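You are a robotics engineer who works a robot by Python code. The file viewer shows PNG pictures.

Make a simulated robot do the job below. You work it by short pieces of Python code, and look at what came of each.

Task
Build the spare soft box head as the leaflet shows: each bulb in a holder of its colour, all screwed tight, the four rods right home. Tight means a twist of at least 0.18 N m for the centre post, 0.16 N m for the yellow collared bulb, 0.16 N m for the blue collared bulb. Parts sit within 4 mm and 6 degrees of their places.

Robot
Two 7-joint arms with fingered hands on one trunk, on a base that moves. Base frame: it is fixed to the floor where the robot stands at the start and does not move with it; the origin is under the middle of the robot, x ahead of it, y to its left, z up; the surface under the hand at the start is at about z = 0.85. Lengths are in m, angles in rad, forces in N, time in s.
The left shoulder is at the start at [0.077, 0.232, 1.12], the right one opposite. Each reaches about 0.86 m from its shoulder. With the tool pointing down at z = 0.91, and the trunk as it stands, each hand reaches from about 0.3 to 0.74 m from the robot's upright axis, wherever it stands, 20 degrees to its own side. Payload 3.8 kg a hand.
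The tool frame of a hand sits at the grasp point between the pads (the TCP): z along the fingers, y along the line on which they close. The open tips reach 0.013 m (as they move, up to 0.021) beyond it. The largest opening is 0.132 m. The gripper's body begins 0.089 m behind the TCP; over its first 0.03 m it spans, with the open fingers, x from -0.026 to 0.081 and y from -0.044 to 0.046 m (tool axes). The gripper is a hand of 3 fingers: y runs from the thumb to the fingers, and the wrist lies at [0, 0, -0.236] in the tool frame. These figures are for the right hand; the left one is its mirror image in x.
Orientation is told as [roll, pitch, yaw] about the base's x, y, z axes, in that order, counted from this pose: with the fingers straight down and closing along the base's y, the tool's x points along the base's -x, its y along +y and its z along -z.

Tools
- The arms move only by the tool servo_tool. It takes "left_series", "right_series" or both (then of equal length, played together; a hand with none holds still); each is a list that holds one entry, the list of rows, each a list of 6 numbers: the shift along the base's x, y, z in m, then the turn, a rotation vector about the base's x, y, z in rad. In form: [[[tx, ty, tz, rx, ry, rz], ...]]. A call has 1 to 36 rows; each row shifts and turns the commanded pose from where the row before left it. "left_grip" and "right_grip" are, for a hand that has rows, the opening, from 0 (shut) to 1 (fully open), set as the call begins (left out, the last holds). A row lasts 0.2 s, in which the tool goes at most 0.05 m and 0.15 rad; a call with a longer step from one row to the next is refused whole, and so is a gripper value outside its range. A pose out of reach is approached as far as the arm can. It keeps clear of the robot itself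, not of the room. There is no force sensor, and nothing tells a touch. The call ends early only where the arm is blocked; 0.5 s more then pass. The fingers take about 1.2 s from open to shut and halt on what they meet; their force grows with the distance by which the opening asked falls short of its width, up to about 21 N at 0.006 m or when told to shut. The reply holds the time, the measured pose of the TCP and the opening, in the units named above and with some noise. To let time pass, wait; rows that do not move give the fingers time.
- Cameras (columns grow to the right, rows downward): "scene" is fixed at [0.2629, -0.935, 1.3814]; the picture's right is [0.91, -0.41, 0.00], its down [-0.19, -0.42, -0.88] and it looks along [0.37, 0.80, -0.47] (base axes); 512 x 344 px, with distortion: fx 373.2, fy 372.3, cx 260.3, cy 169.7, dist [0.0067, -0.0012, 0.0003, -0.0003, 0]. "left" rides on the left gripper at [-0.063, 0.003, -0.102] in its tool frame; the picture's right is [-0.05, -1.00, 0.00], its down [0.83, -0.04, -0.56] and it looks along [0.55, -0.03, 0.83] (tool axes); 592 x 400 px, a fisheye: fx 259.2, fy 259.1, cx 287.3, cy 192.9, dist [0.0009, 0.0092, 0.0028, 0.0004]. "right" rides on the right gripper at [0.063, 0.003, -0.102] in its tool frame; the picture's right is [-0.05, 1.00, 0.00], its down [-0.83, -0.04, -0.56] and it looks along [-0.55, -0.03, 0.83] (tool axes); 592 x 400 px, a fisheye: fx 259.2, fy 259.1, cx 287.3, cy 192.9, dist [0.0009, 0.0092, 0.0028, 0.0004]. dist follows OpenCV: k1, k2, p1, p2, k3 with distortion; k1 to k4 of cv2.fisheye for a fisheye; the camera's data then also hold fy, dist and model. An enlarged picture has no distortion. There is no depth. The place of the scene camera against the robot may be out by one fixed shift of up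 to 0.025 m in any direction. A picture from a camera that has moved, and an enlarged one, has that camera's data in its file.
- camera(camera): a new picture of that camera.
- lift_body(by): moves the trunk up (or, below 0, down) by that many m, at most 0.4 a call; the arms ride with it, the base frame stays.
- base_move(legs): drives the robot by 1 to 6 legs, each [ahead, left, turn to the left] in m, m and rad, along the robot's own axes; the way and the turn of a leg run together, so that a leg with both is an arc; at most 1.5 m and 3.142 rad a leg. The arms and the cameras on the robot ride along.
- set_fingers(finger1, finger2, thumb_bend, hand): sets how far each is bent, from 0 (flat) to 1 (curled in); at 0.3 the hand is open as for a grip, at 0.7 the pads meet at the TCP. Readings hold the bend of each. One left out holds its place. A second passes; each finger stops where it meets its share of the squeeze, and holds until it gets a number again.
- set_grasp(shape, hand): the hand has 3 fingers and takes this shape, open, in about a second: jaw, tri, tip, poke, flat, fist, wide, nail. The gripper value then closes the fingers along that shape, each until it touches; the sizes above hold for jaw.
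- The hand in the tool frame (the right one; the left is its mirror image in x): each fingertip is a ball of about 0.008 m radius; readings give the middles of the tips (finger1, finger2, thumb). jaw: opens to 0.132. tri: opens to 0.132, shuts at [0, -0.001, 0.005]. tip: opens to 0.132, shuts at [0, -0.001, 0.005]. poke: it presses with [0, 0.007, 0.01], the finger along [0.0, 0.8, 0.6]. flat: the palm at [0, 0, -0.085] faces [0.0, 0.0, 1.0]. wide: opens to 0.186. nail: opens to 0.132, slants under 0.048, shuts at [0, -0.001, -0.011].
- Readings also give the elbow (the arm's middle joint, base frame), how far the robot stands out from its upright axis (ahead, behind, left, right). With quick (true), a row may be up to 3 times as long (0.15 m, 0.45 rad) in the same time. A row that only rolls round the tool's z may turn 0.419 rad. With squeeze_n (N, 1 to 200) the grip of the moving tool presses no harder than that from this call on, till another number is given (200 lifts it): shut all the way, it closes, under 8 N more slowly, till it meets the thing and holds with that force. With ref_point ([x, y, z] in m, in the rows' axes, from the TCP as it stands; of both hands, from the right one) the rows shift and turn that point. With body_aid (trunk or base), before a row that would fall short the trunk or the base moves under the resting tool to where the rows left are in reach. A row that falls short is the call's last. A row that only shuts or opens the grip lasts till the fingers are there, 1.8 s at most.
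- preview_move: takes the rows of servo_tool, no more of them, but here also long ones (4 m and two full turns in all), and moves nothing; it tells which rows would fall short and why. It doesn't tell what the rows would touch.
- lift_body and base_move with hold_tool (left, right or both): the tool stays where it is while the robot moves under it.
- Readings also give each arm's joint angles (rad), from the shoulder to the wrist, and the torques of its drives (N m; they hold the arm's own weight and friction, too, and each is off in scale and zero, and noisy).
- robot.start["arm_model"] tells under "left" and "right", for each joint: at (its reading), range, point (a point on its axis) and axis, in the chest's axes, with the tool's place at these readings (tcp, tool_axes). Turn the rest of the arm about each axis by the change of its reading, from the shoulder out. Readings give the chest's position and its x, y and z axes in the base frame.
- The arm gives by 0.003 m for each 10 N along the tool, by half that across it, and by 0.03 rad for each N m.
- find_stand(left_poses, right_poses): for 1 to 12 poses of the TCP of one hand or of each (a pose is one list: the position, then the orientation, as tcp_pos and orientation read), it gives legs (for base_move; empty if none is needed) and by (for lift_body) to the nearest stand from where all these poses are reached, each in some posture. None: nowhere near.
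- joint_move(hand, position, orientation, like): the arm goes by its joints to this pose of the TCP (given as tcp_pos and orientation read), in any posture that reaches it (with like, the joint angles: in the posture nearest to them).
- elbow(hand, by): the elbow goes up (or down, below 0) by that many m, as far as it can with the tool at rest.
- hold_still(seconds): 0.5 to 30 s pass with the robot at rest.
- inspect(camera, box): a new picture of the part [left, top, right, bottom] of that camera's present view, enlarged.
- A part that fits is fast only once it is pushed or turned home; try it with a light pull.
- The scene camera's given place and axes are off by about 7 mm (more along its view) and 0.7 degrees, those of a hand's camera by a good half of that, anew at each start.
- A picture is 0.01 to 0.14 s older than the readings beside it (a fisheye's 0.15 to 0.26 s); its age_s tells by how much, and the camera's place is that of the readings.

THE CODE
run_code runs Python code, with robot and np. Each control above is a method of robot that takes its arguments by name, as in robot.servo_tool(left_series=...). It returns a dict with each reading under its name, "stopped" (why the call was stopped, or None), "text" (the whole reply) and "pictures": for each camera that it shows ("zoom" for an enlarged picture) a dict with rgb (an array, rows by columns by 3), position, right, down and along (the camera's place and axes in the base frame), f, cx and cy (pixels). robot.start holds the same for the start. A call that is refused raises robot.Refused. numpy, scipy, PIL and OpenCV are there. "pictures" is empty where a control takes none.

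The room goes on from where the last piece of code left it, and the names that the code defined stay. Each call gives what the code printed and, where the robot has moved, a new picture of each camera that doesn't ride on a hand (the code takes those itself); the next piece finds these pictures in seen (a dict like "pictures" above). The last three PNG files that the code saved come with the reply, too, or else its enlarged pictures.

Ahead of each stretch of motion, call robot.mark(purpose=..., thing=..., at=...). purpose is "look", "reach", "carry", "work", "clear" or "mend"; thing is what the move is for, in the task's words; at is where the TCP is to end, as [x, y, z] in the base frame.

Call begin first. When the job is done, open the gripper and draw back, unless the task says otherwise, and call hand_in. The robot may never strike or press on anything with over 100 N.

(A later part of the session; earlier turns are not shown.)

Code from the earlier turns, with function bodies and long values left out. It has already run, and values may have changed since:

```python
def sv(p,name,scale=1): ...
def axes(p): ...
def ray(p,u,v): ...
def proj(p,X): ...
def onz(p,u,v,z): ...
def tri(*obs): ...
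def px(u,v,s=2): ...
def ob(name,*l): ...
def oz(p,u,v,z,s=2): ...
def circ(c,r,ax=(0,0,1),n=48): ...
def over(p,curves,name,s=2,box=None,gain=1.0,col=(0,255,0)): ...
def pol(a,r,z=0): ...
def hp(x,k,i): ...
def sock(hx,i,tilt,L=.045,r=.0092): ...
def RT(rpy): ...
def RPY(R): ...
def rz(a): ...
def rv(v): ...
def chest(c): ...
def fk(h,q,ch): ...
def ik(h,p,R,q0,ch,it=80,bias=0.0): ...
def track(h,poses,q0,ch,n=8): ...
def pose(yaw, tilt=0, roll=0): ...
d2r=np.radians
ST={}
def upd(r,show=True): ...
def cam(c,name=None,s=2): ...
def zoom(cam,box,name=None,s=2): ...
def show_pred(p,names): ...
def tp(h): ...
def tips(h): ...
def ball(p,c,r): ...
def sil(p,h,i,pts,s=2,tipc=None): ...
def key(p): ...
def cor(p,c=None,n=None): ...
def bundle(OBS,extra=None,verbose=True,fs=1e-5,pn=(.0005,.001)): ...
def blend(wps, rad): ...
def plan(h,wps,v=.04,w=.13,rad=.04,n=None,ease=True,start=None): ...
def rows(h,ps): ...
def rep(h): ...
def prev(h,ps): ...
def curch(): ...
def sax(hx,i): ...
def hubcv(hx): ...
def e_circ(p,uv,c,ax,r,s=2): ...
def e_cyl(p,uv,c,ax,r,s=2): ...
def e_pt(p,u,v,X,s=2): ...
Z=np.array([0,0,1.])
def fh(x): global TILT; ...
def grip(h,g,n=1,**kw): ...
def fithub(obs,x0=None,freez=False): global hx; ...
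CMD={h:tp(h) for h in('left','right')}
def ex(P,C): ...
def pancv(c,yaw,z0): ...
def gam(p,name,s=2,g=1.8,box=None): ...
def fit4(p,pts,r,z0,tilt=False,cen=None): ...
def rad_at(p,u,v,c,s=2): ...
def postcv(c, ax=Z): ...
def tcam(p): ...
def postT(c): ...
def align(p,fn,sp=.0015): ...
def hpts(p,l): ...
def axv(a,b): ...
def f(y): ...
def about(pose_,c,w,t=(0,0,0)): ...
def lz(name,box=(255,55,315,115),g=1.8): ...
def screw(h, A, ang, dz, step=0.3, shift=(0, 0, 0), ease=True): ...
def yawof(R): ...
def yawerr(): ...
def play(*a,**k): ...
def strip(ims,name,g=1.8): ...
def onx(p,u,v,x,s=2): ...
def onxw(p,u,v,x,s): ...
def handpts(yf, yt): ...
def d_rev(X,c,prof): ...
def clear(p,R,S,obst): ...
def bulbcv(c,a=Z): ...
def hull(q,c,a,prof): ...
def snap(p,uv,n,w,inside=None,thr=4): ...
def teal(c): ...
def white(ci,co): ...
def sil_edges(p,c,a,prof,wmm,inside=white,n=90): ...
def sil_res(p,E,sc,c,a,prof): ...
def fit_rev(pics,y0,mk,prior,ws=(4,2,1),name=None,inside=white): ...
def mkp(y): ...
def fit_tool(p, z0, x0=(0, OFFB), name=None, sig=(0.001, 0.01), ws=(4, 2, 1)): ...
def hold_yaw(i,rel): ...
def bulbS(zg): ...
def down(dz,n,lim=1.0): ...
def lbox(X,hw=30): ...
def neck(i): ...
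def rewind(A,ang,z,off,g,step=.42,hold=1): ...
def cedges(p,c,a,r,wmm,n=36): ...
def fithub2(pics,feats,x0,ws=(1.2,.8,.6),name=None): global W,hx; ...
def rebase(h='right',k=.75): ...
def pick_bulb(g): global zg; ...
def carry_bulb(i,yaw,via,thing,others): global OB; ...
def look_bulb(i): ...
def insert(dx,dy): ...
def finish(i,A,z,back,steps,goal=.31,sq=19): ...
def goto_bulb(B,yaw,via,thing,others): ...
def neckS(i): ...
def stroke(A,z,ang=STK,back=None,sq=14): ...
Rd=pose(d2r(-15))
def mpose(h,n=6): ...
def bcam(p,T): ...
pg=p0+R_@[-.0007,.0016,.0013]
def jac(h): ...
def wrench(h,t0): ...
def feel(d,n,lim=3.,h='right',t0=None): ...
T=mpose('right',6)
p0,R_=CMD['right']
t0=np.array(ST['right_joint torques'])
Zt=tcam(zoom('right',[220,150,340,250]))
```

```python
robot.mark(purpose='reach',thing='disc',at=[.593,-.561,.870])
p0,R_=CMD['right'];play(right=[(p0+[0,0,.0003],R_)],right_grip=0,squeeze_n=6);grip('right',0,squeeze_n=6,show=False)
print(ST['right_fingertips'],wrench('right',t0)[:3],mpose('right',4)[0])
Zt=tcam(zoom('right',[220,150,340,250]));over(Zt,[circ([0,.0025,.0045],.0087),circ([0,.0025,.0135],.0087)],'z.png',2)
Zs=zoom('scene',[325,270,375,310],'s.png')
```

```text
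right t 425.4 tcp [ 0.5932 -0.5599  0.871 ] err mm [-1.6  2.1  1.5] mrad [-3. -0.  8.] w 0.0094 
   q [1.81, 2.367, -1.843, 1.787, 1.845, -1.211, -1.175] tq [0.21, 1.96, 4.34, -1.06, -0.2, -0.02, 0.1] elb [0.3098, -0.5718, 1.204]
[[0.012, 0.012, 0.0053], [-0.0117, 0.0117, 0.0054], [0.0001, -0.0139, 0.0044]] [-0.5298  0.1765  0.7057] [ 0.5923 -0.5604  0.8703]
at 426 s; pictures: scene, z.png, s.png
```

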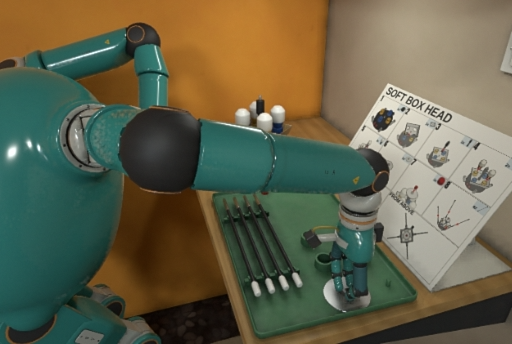

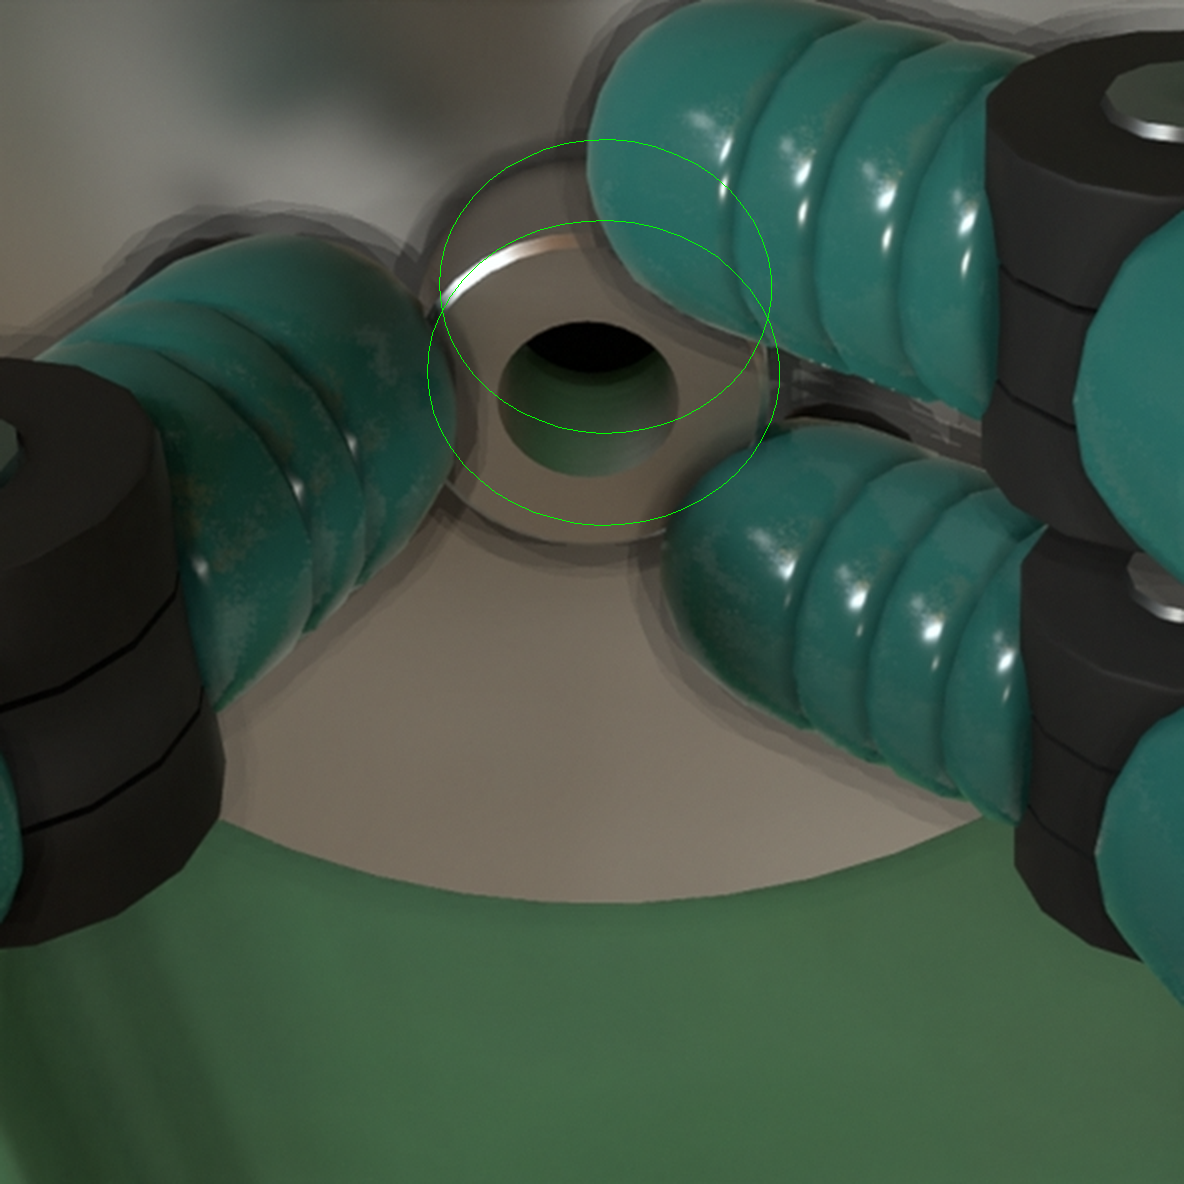

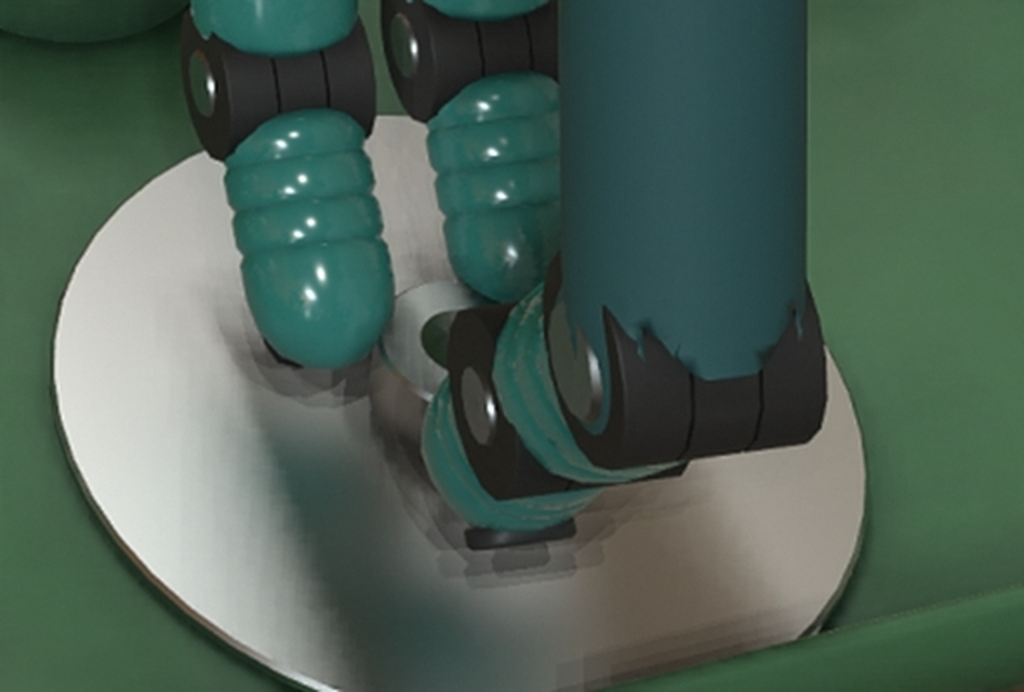

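```python
robot.mark(purpose='carry',thing='disc',at=[.692,.045,1.043])
p0,R_=CMD['right'];play(right=plan('right',[(p0+[0,0,.012],R_)],v=.006))
print(ST['right_fingertips'])
Zt=tcam(zoom('right',[220,150,340,250]));over(Zt,[circ([0,.0025,.0045],.0087),circ([0,.0025,.0135],.0087)],'z.png',2)
Zs=zoom('scene',[315,260,385,320],'s.png')
```

```text
right t 427.4 tcp [ 0.5936 -0.5598  0.8821] err mm [-1.2  2.2  0.6] mrad [-3. -0.  8.] w 0.0072 
   q [1.806, 2.375, -1.806, 1.784, 1.852, -1.246, -1.176] tq [0.63, 2.33, 5.24, -1.19, 0.04, -0.05, 0.04] elb [0.306, -0.5707, 1.2039]
[[0.0122, 0.0068, 0.0045], [-0.0117, 0.0069, 0.0024], [-0.0006, -0.0088, 0.0021]]
at 428 s; pictures: scene, z.png, s.png
```

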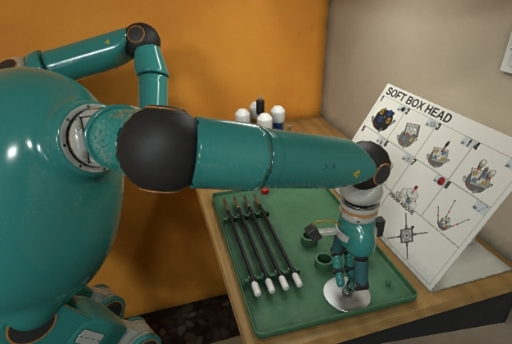

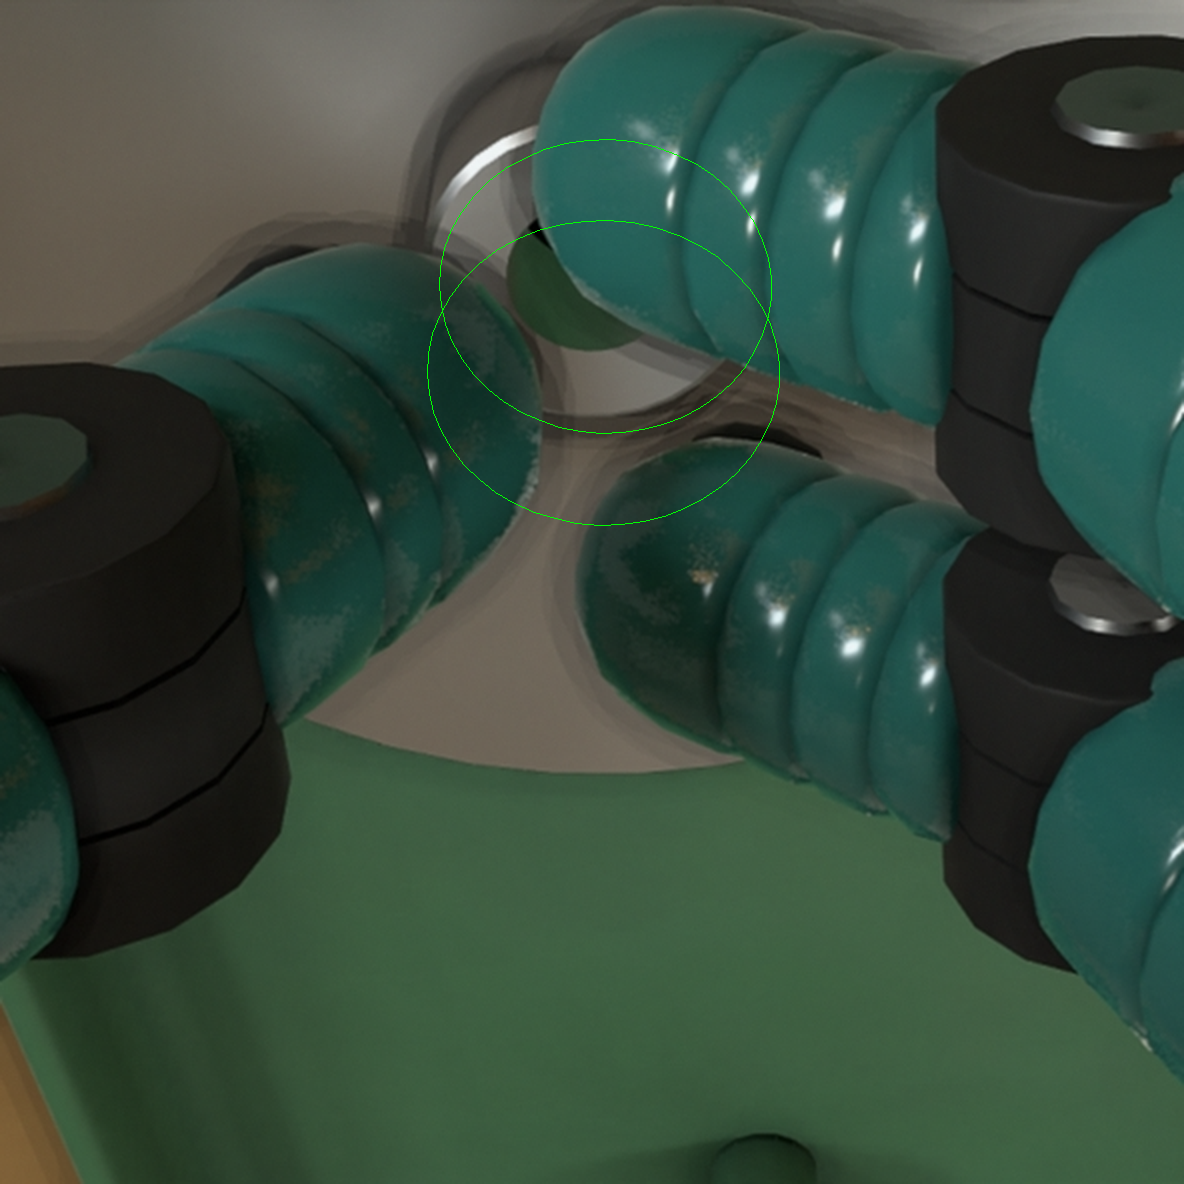

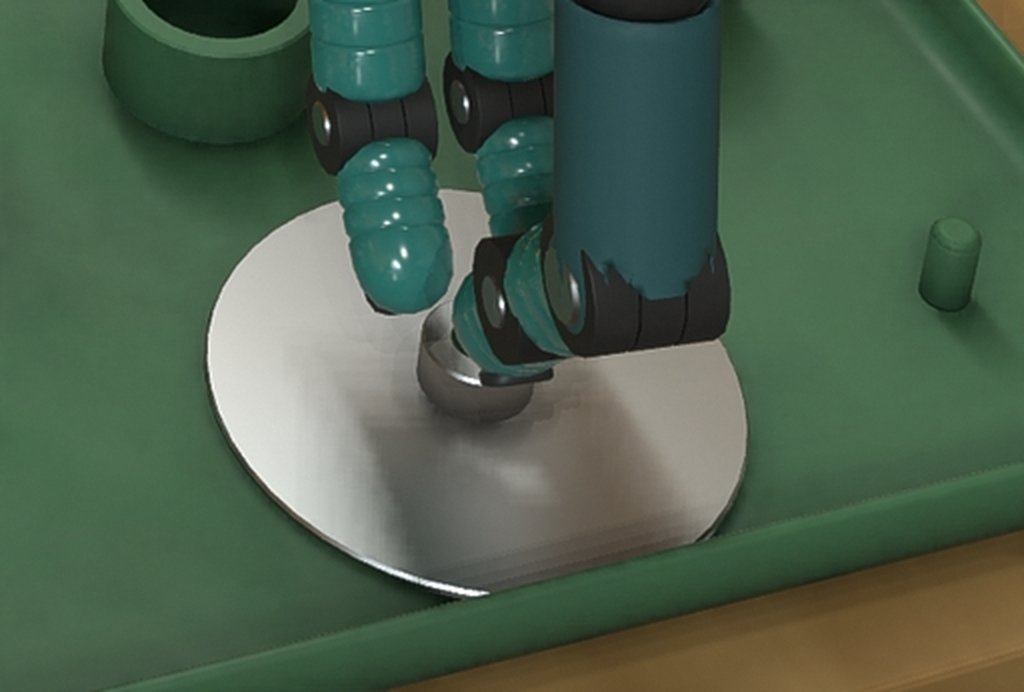

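```python
robot.mark(purpose='mend',thing='disc',at=[.593,-.561,.905])
p0,R_=CMD['right'];play(right=plan('right',[(p0+[0,0,.026],R_)],v=.02),right_grip=.2)
r=robot.set_grasp(shape='nail',hand='right');print(r['text'][:600])
for k,v in r.items():
    if k in ST: ST[k]=v
print(ST['right_fingertips'])
grip('right',.215);print(ST['right_fingertips'],ST['right_gripper_width'])
Rp=cam('right','r.png',2)
Zs=zoom('scene',[315,245,385,310],'s.png')
```

```text
right t 428.6 tcp [ 0.5943 -0.5594  0.9068] err mm [-0.5  2.6 -0.7] mrad [-3. -0.  8.] w 0.037 
   q [1.838, 2.396, -1.749, 1.778, 1.85, -1.339, -1.173] tq [0.06, 1.25, 5.8, -1.37, 0.06, -0.08, 0.03] elb [0.3017, -0.5706, 1.205]
time_s: 429.5
left_tcp_pos: [0.568, -0.007, 0.9296]
left_orientation: [0.003, -1.397, 0.335]
left_gripper_width: 0.0
left_shape: jaw
left_bend: [0.73, 0.73, 0.72]
left_fingertips: [[-0.0117, 0.0011, 0.004], [0.0123, 0.0003, 0.0025], [-0.0004, -0.0033, 0.0017]]
left_joint angles: [2.491, -0.023, -2.03, 1.963, -2.393, 1.805, 1.093]
left_joint torques: [10.11, 9.15, 2.57, -1.42, -0.37, 1.13, 0.01]
left_elbow: [0.3817, 0.0892, 1.2122]
right_tcp_pos: [0.5939, -0.5595, 0.9066]
right_orientation: [-0.003, -0.001, -0.254]
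right_gripper_width: 0.1312
right_shape: nail
right_bend: [0.31, 0.31, 0.32]
rig
[[0.012, 0.0732, 0.0053], [-0.0119, 0.0725, 0.0066], [-0.0001, -0.0731, 0.005]]
right t 431.8 tcp [ 0.5939 -0.5594  0.9066] err mm [-0.9  2.6 -0.9] mrad [-3. -0.  8.] w 0.0303 
   q [1.836, 2.398, -1.749, 1.78, 1.85, -1.339, -1.175] tq [0.66, 1.82, 5.64, -1.13, 0.01, -0.03, 0.07] elb [0.3017, -0.5706, 1.205]
[[0.012, 0.0221, -0.0111], [-0.0119, 0.023, -0.0119], [-0.0002, -0.0241, -0.012]] 0.0303
at 432 s; pictures: scene, r.png, s.png
```

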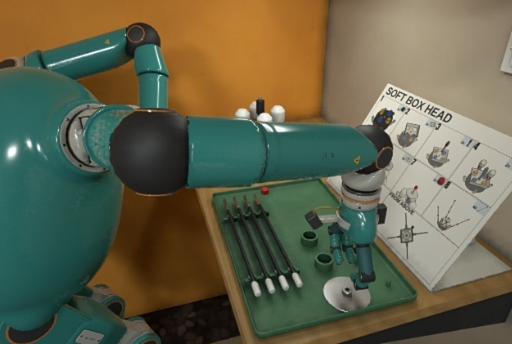

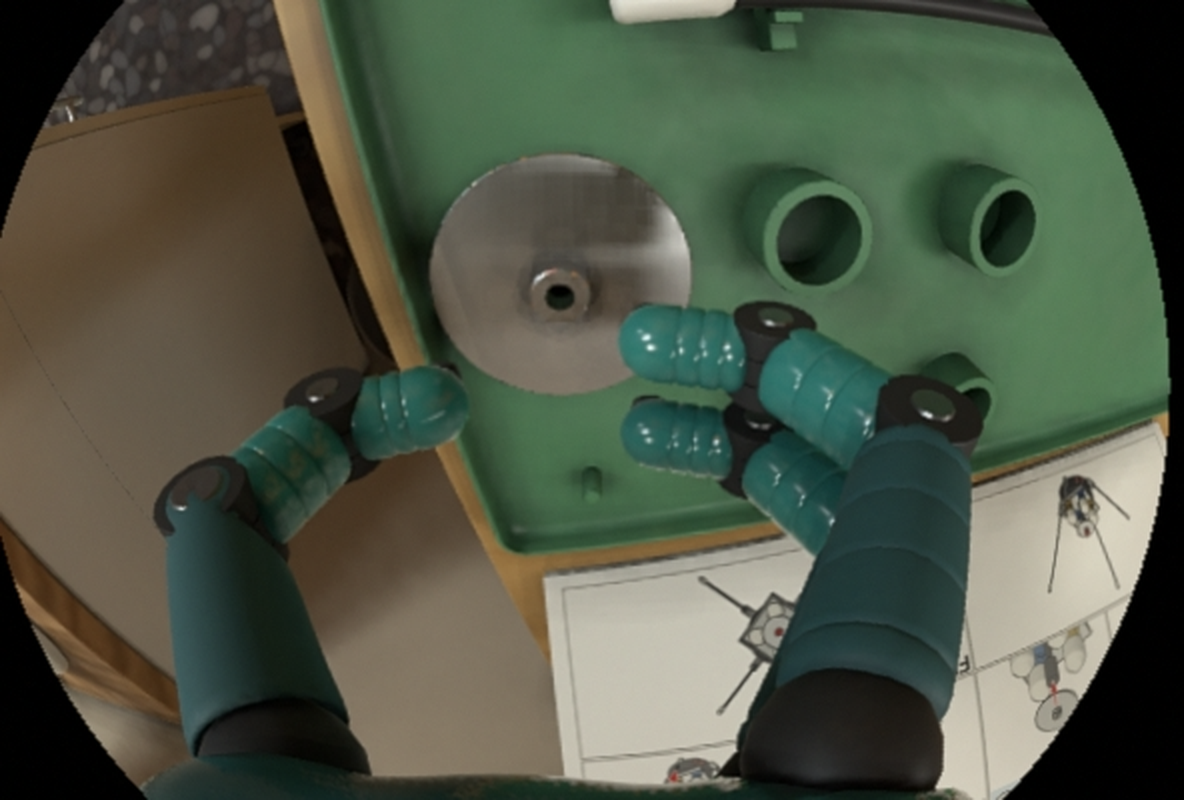

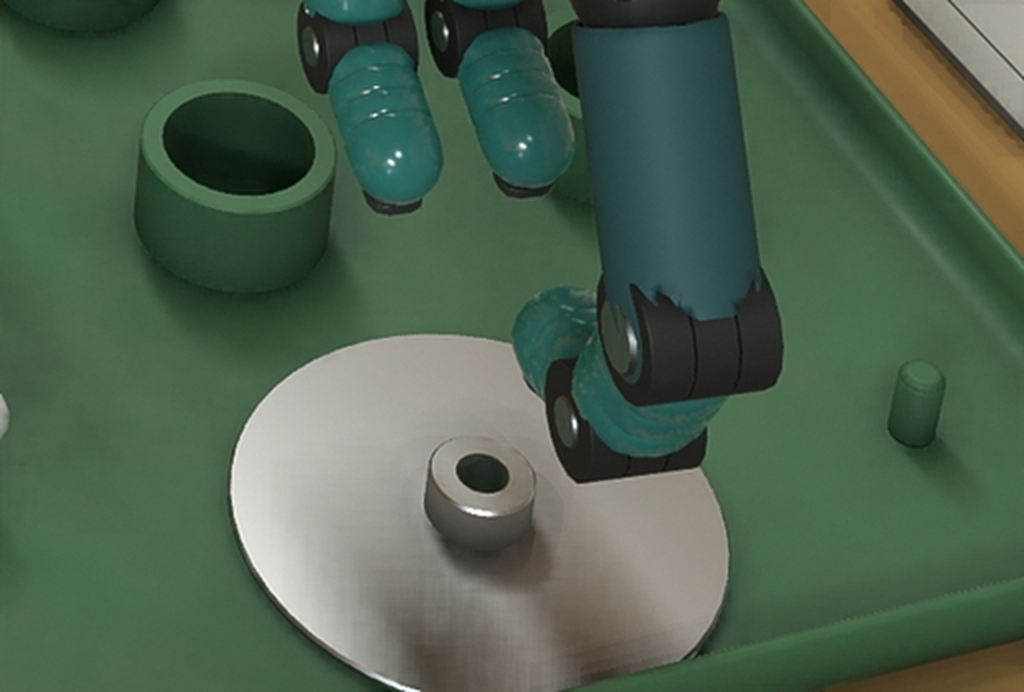

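```python
T=mpose('right',6)
Zs0=Zs
Xs=oz(Zs0,482,473,.867);Xr=oz(bcam(Rp,T),560,297,.867);print(T[0],Xs,Xr,tri((cor(Zs0),*px(482,473)),(cor(bcam(Rp,T)),*px(560,297))))
p0,R_=CMD['right'];off=p0-T[0];off[2]=0
pg=(Xs+Xr)/2-Rd[:,1]*.002+off;pg[2]=.8595;print(pg,p0)
robot.mark(purpose='reach',thing='disc',at=[pg[0],pg[1],.855])
play(right=plan('right',[(pg+[0,0,.012],Rd),(pg,Rd)],v=.016,rad=.008))
t0=np.array(ST['right_joint torques']);T=mpose('right',6);print(T[0])
zt=T[0][2]-.8665
Zt=tcam(zoom('right',[220,170,340,270]));over(Zt,[circ([0,.002,zt],.0088),circ([0,.002,zt+.009],.0088)],'z.png',2)
Zs=zoom('scene',[325,270,375,310],'s.png')
```

```text
[ 0.5934 -0.5598  0.908 ] [ 0.5946 -0.56    0.867 ] [ 0.5945 -0.5587  0.867 ] (array([ 0.5952, -0.559 ,  0.8657]), [0.0002, 0.0002])
[ 0.5954 -0.5636  0.8595] [ 0.5948 -0.562   0.9075]
right t 433.2 tcp [ 0.593  -0.5622  0.8589] err mm [-2.4  1.4 -0.6] mrad [-3. -0.  8.] w 0.0306 
   q [1.813, 2.351, -1.881, 1.778, 1.84, -1.18, -1.176] tq [0.51, 2.34, 5.2, -0.88, -0.05, 0.04, 0.06] elb [0.3168, -0.5702, 1.2033]
[ 0.5936 -0.5619  0.8596]
at 433 s; pictures: scene, z.png, s.png
```

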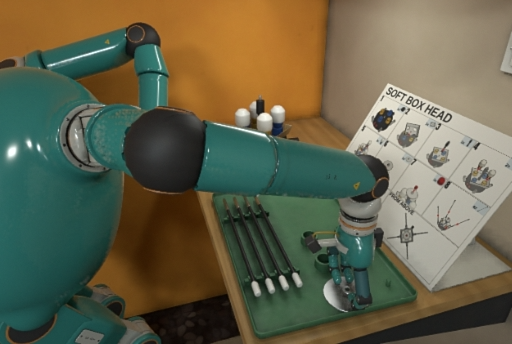

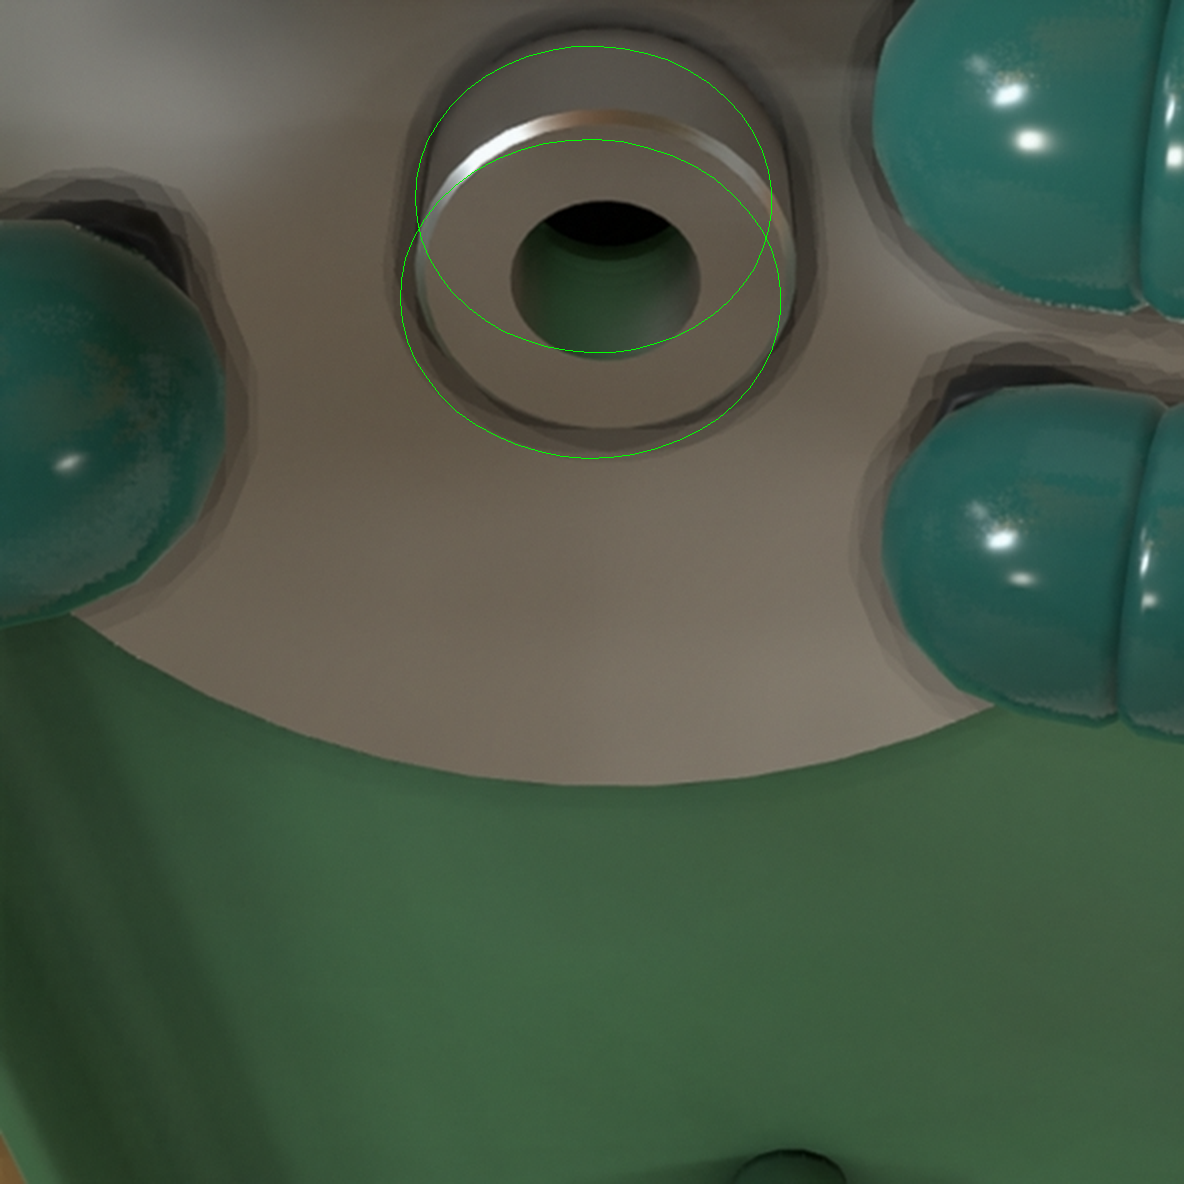

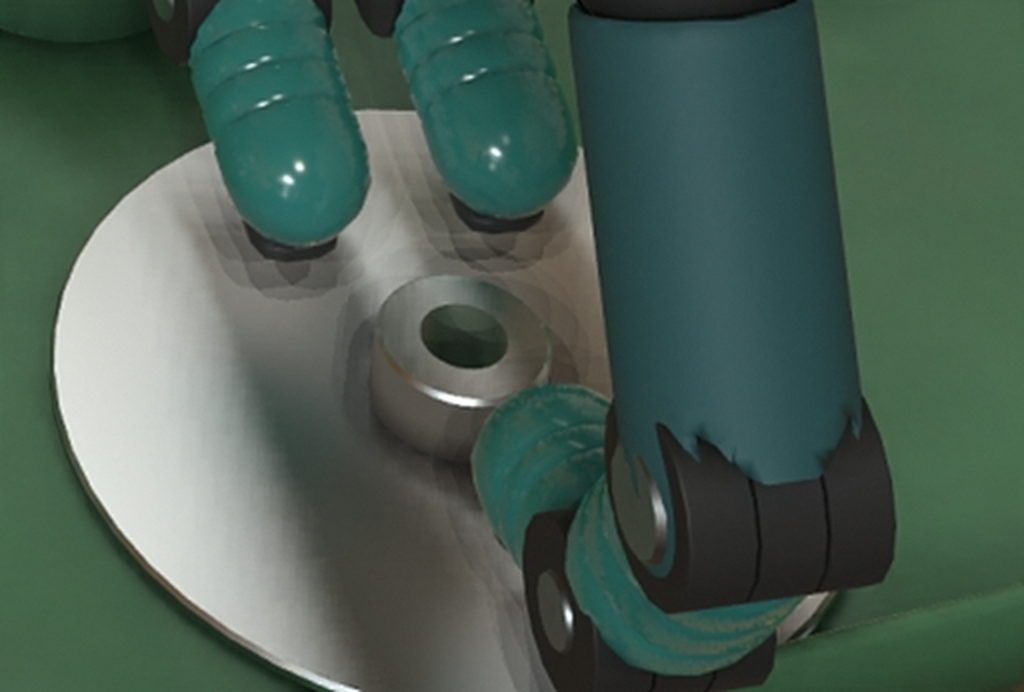

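```python
Rp=cam('right');Rb=bcam(Rp,T)
c=np.array([.5948,-.5595,.858]);n_=np.array([np.cos(d2r(-98)),np.sin(d2r(-98)),0]);t_=np.cross(Z,n_)
def rimline(d,z): return np.array([c+n_*d+t_*s+[0,0,z-c[2]] for s in np.linspace(-.12,.12,20)])
cur=[rimline(.048,.868),rimline(.056,.868),circ(c,.042)]
Zb=bcam(zoom('right',[100,110,340,300]),T);over(Zb,cur,'z.png',2)
Zs=zoom('scene',[315,265,395,325]);over(Zs,cur,'s.png',2)
print(wrench('right',np.array([0.49, 1.89, 5.4, -0.88, -0.03, -0.02, 0.09])))
```

```text
[ 0.1354  0.3424  0.1046 -0.0382  0.0479 -0.0164]
at 433 s; pictures: z.png, s.png
```

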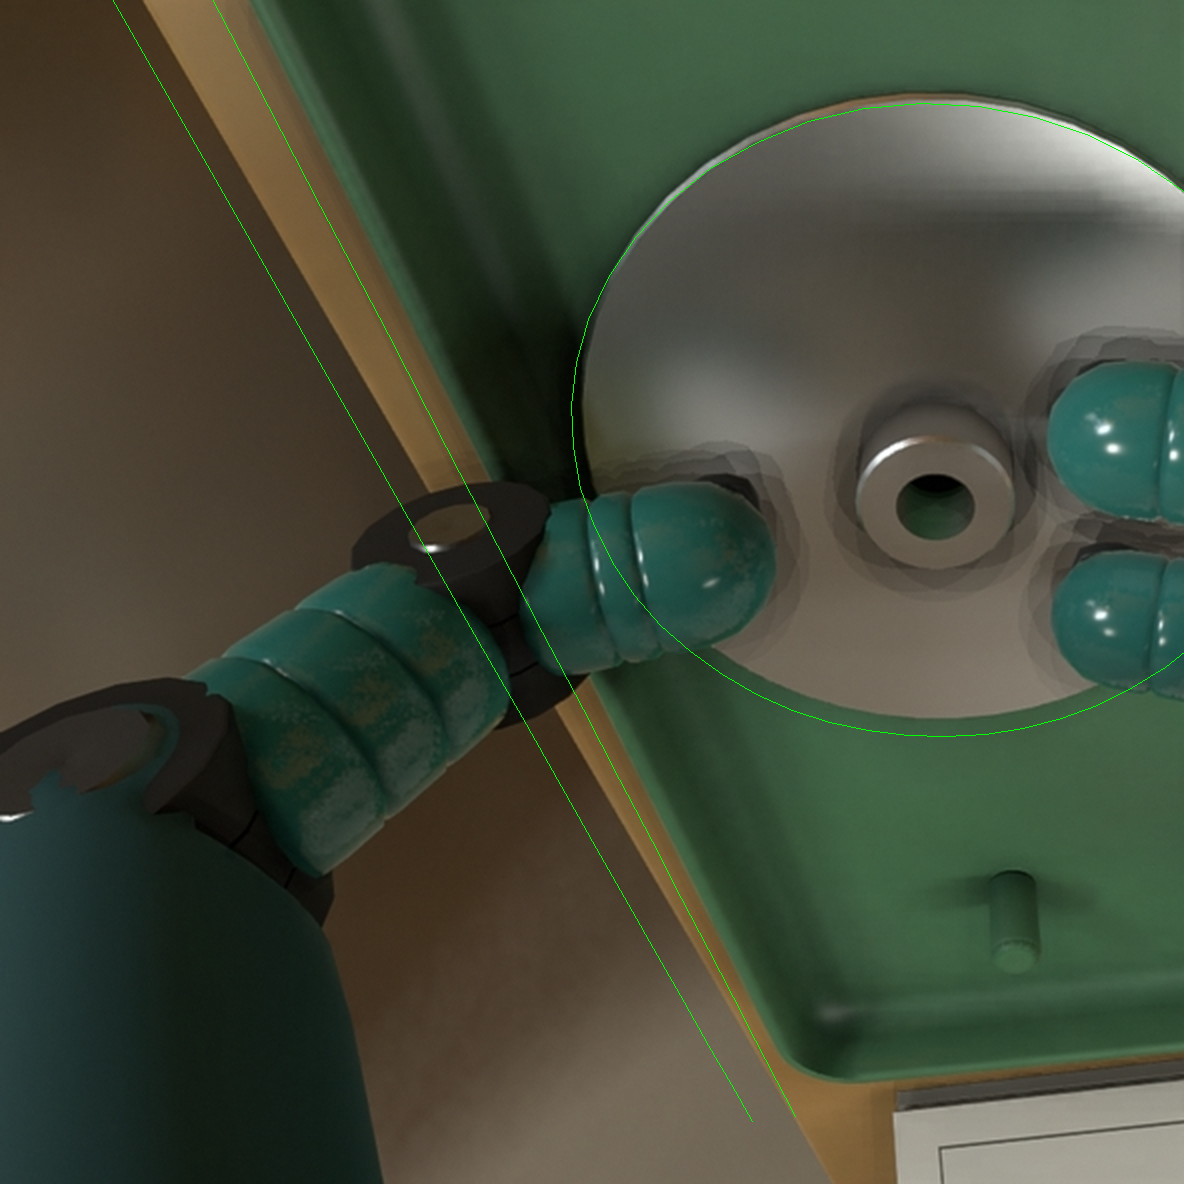

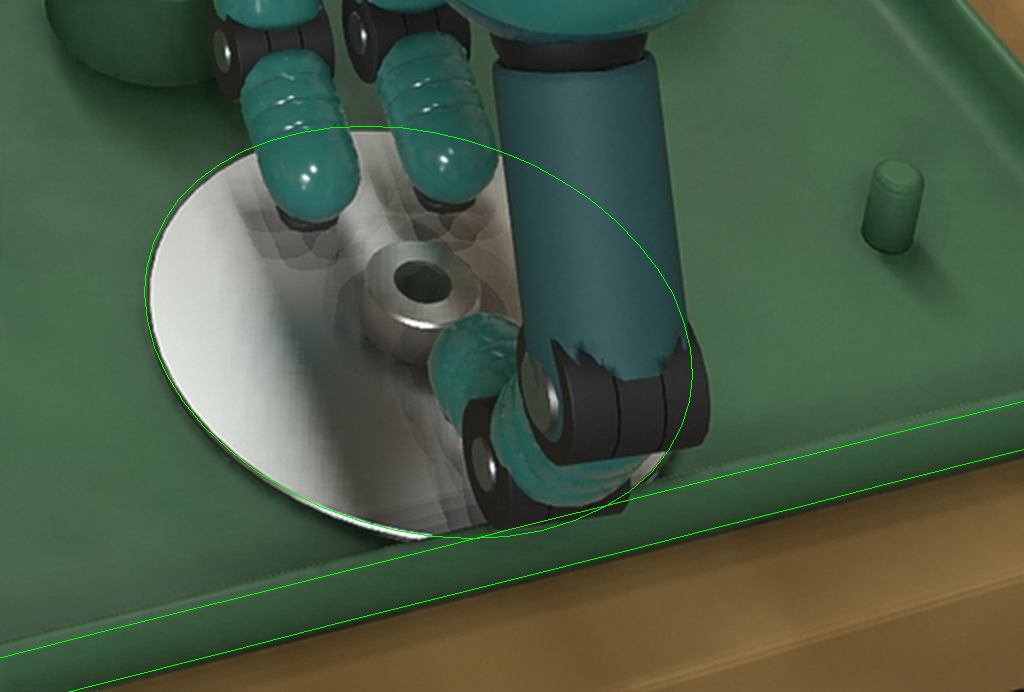

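```python
p0,R_=CMD['right'];Ab=p0+R_@[.0012,.0027,0];Rd2=pose(d2r(50));p1=Ab-Rd2@[0,.0018,0]
ps=[];ss=[.0,.12,.32,.55,.77,.93,1.,1.];hz=[.003,.005,.005,.005,.004,.002,.0005,-.001]
for s,hh in zip(ss,hz):
    Rk=pose(d2r(-15+65*s));ps.append((Ab-Rk@(np.array([.0012,.0027,0])*(1-s)+np.array([0,.0018,0])*s)+[0,0,hh],Rk))
prev('right',ps) if False else None
play(right=ps,quick=True)
t0=np.array(ST['right_joint torques']);T=mpose('right',6);print(T[0],CMD['right'][0])
zt=T[0][2]-.8665
Zt=tcam(zoom('right',[220,160,340,260]));over(Zt,[circ([0,.0018,zt],.0088),circ([0,.0018,zt+.009],.0088)],'z.png',2)
Zs=zoom('scene',[315,262,385,318],'s.png')
```

```text
right t 435.1 tcp [ 0.5946 -0.5594  0.8576] err mm [-1.7  2.4 -0.9] mrad [1. 4. 1.] w 0.0306 
   q [1.895, 2.358, -1.92, 1.773, 1.812, -1.218, -2.295] tq [0.63, 0.63, 5.37, -1.17, 0.04, -0.03, 0.1] elb [0.3146, -0.5727, 1.1899]
[ 0.5952 -0.5601  0.8576] [ 0.5963 -0.5618  0.8585]
at 435 s; pictures: scene, z.png, s.png
```

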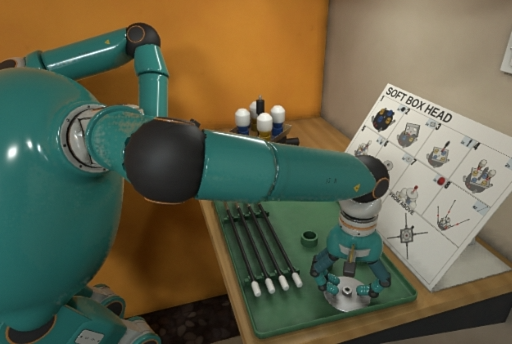

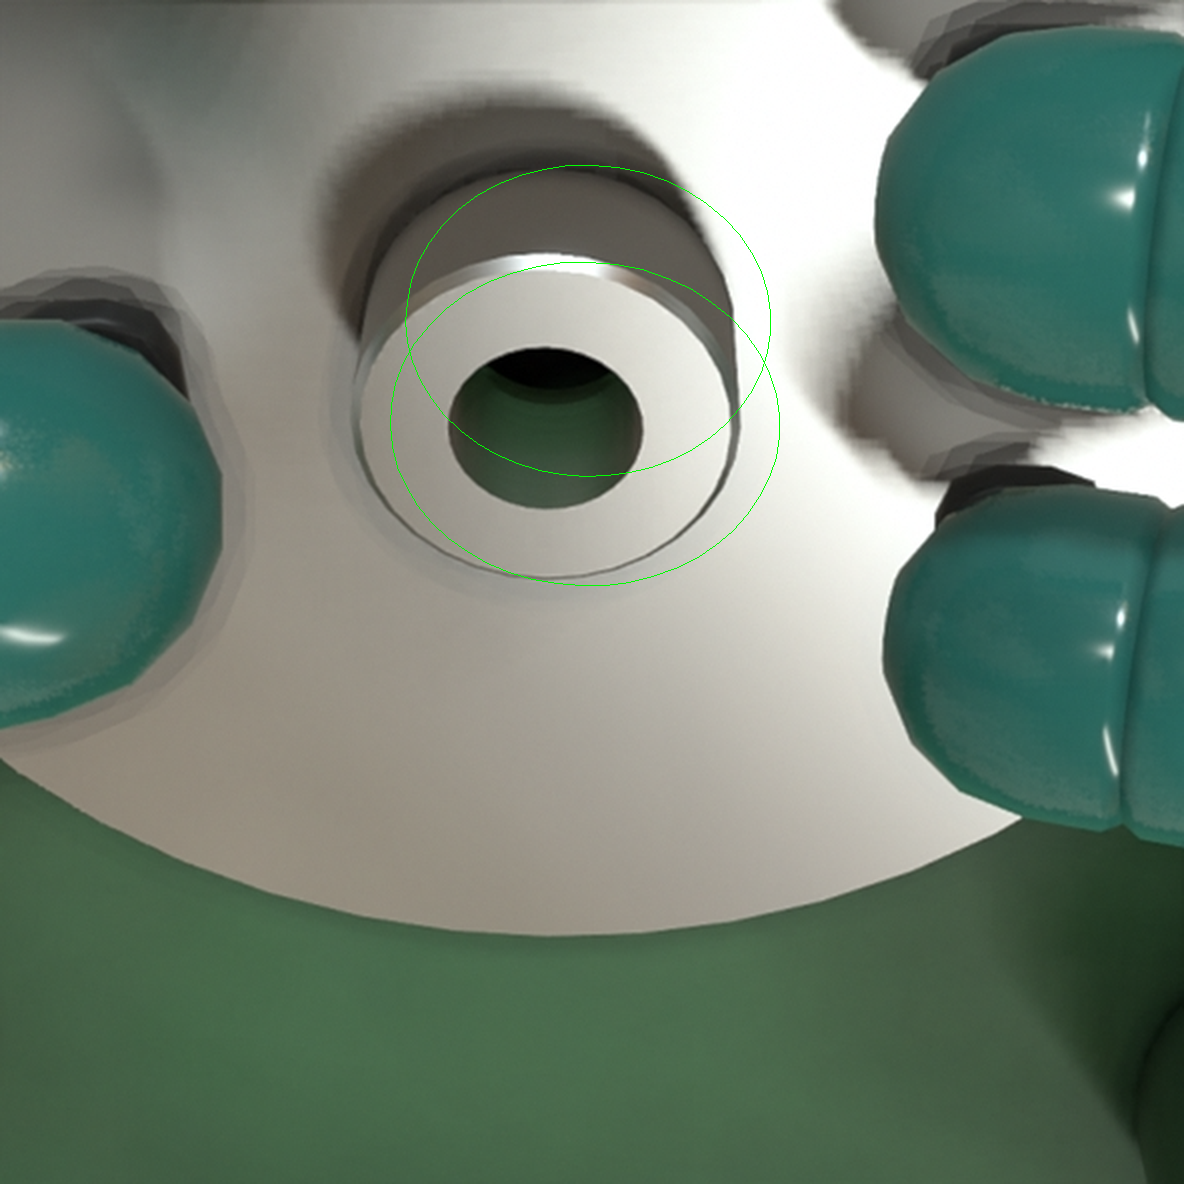

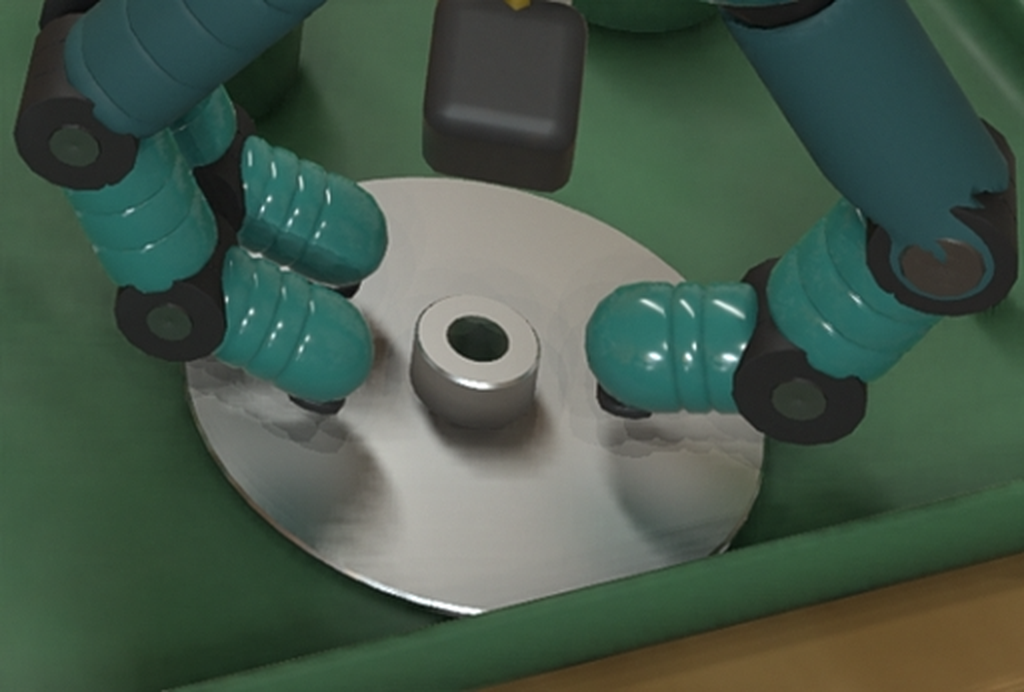

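```python
p0,R_=CMD['right']
feel(R_@[0,-.0008,.001],1,t0=t0)
feel([0,0,-.001],6,lim=2.5,t0=t0)
T=mpose('right',4);zt=T[0][2]-.8665
Zt=tcam(zoom('right',[220,160,340,260]));over(Zt,[circ([0,.0018,zt],.0088),circ([0,.0018,zt+.009],.0088)],'z.png',2)
Zs=zoom('scene',[322,272,374,306],'s.png');print(ST['right_fingertips'])
```

```text
cmd [ 0.5969 -0.5623  0.8575] meas [ 0.5959 -0.5594  0.857 ] err [-1.   2.9 -0.5] F [-0.   0.1  0.2] along -0.2
cmd [ 0.5969 -0.5623  0.8565] meas [ 0.595  -0.5602  0.8564] err [-1.9  2.2 -0.1] F [ 0.6 -0.1 -0.8] along 0.8
cmd [ 0.5969 -0.5623  0.8555] meas [ 0.5954 -0.5618  0.8548] err [-1.5  0.5 -0.7] F [ 0.1 -0.1 -0.4] along 0.4
cmd [ 0.5969 -0.5623  0.8545] meas [ 0.5946 -0.5608  0.8553] err [-2.2  1.6  0.8] F [ 0.4 -0.2 -1.2] along 1.2
cmd [ 0.5969 -0.5623  0.8535] meas [ 0.5956 -0.5603  0.8527] err [-1.3  2.  -0.8] F [-0.   0.   0.4] along -0.4
cmd [ 0.5969 -0.5623  0.8525] meas [ 0.5956 -0.5613  0.8541] err [-1.3  1.   1.6] F [0.3 0.1 0.5] along -0.5
cmd [ 0.5969 -0.5623  0.8515] meas [ 0.5954 -0.5612  0.8538] err [-1.4  1.1  2.3] F [-0.8 -0.   5.6] along -5.6
[[0.012, 0.0221, -0.0111], [-0.0115, 0.0217, -0.0112], [0.0, -0.0232, -0.0121]]
at 439 s; pictures: scene, z.png, s.png
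```

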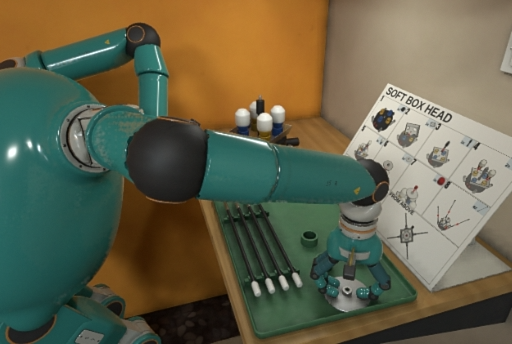

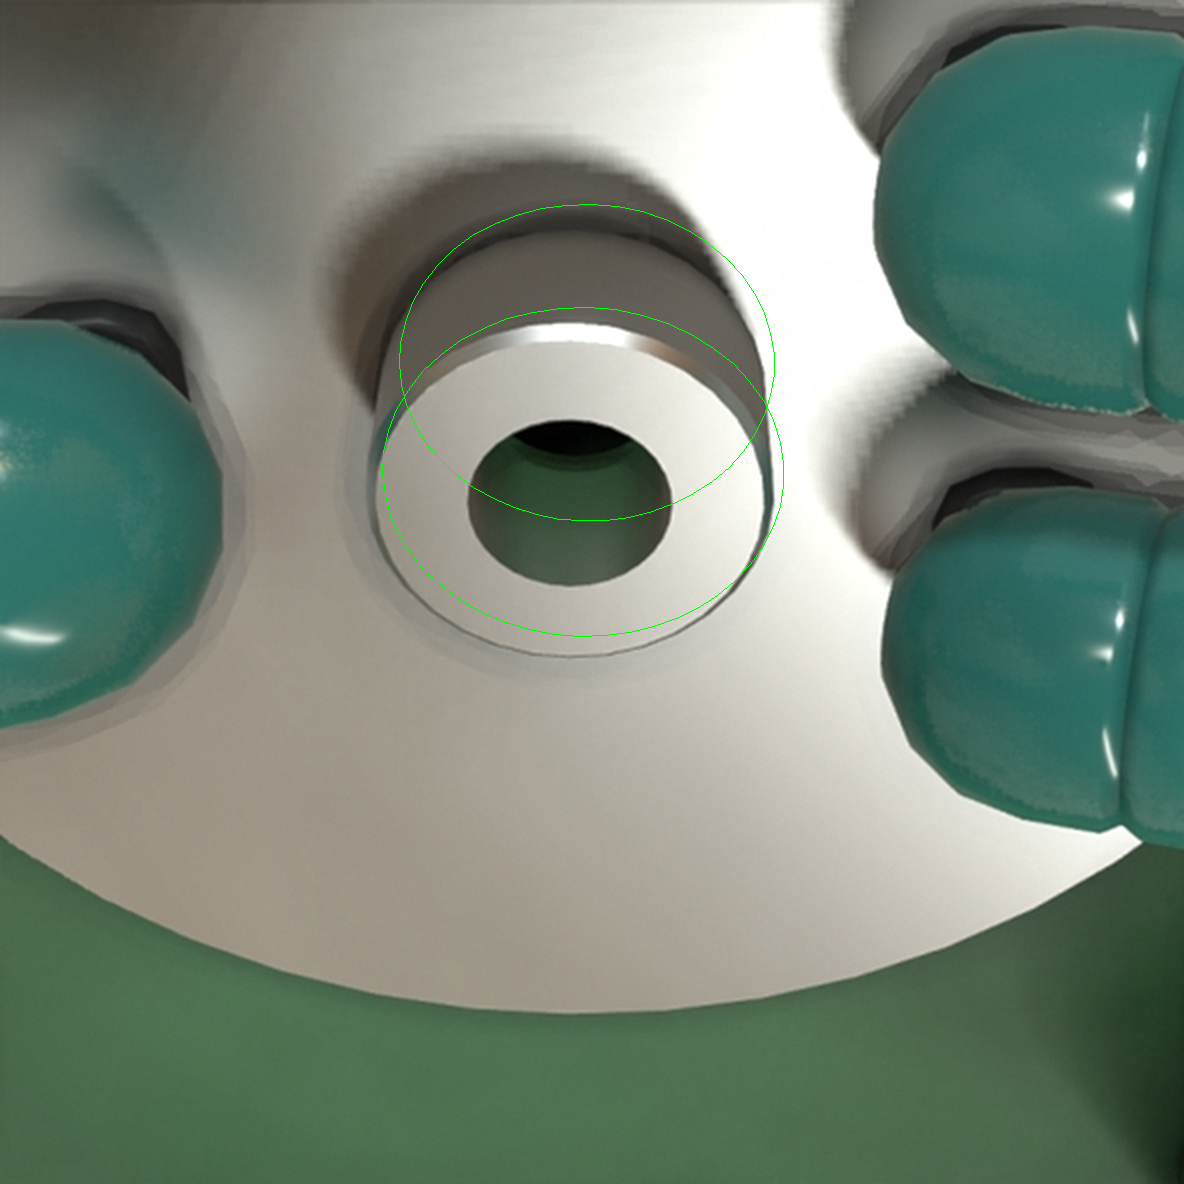

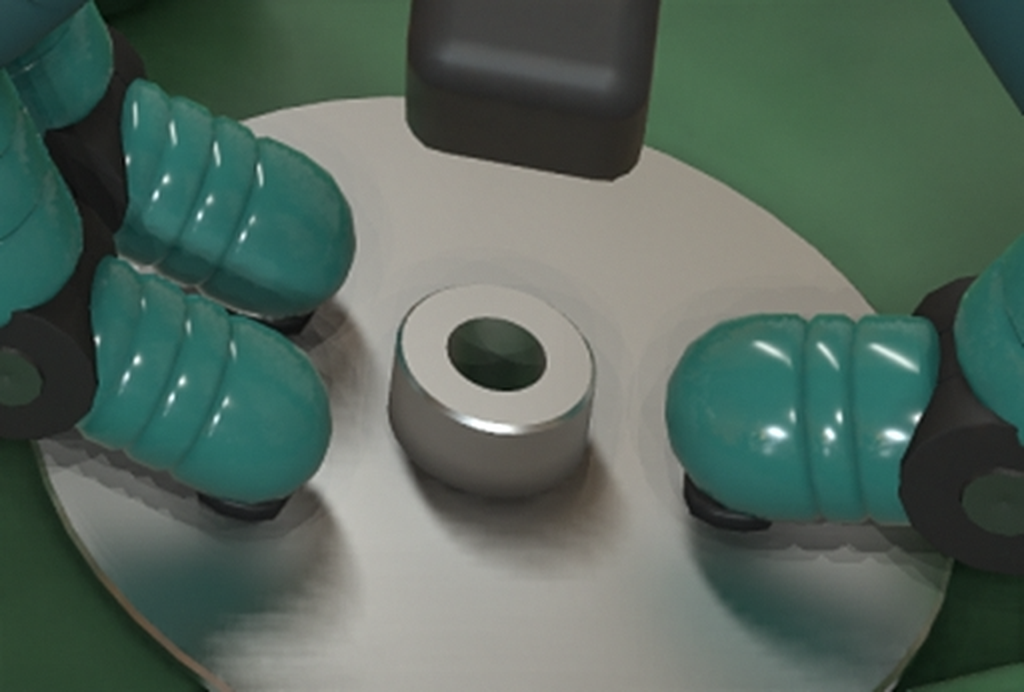

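```python
p0,R_=CMD['right'];play(right=[(p0+R_@[-.0004,0,-.0004],R_)],right_grip=0,squeeze_n=5);grip('right',0,squeeze_n=5,show=False)
print(ST['right_fingertips'],wrench('right',t0)[:3],ST['right_gripper_width'])
Zt=tcam(zoom('right',[220,160,340,260]));over(Zt,[circ([0,.0018,zt],.0088),circ([0,.0018,zt+.009],.0088)],'z.png',2)
Zs=zoom('scene',[322,272,374,306],'s.png')
```

```text
right t 439.2 tcp [ 0.5959 -0.5596  0.8534] err mm [-1.2  2.4  1.5] mrad [1. 4. 0.] w 0.0188 
   q [1.89, 2.351, -1.937, 1.772, 1.812, -1.197, -2.295] tq [0.21, 0.85, 4.11, -0.62, -0.03, 0.02, 0.08] elb [0.315, -0.575, 1.1915]
[[0.012, 0.0079, -0.011], [-0.0115, 0.0178, -0.0114], [0.0004, -0.0176, -0.0122]] [-0.4645  0.5647  2.5873] 0.0121
at 440 s; pictures: scene, z.png, s.png
```

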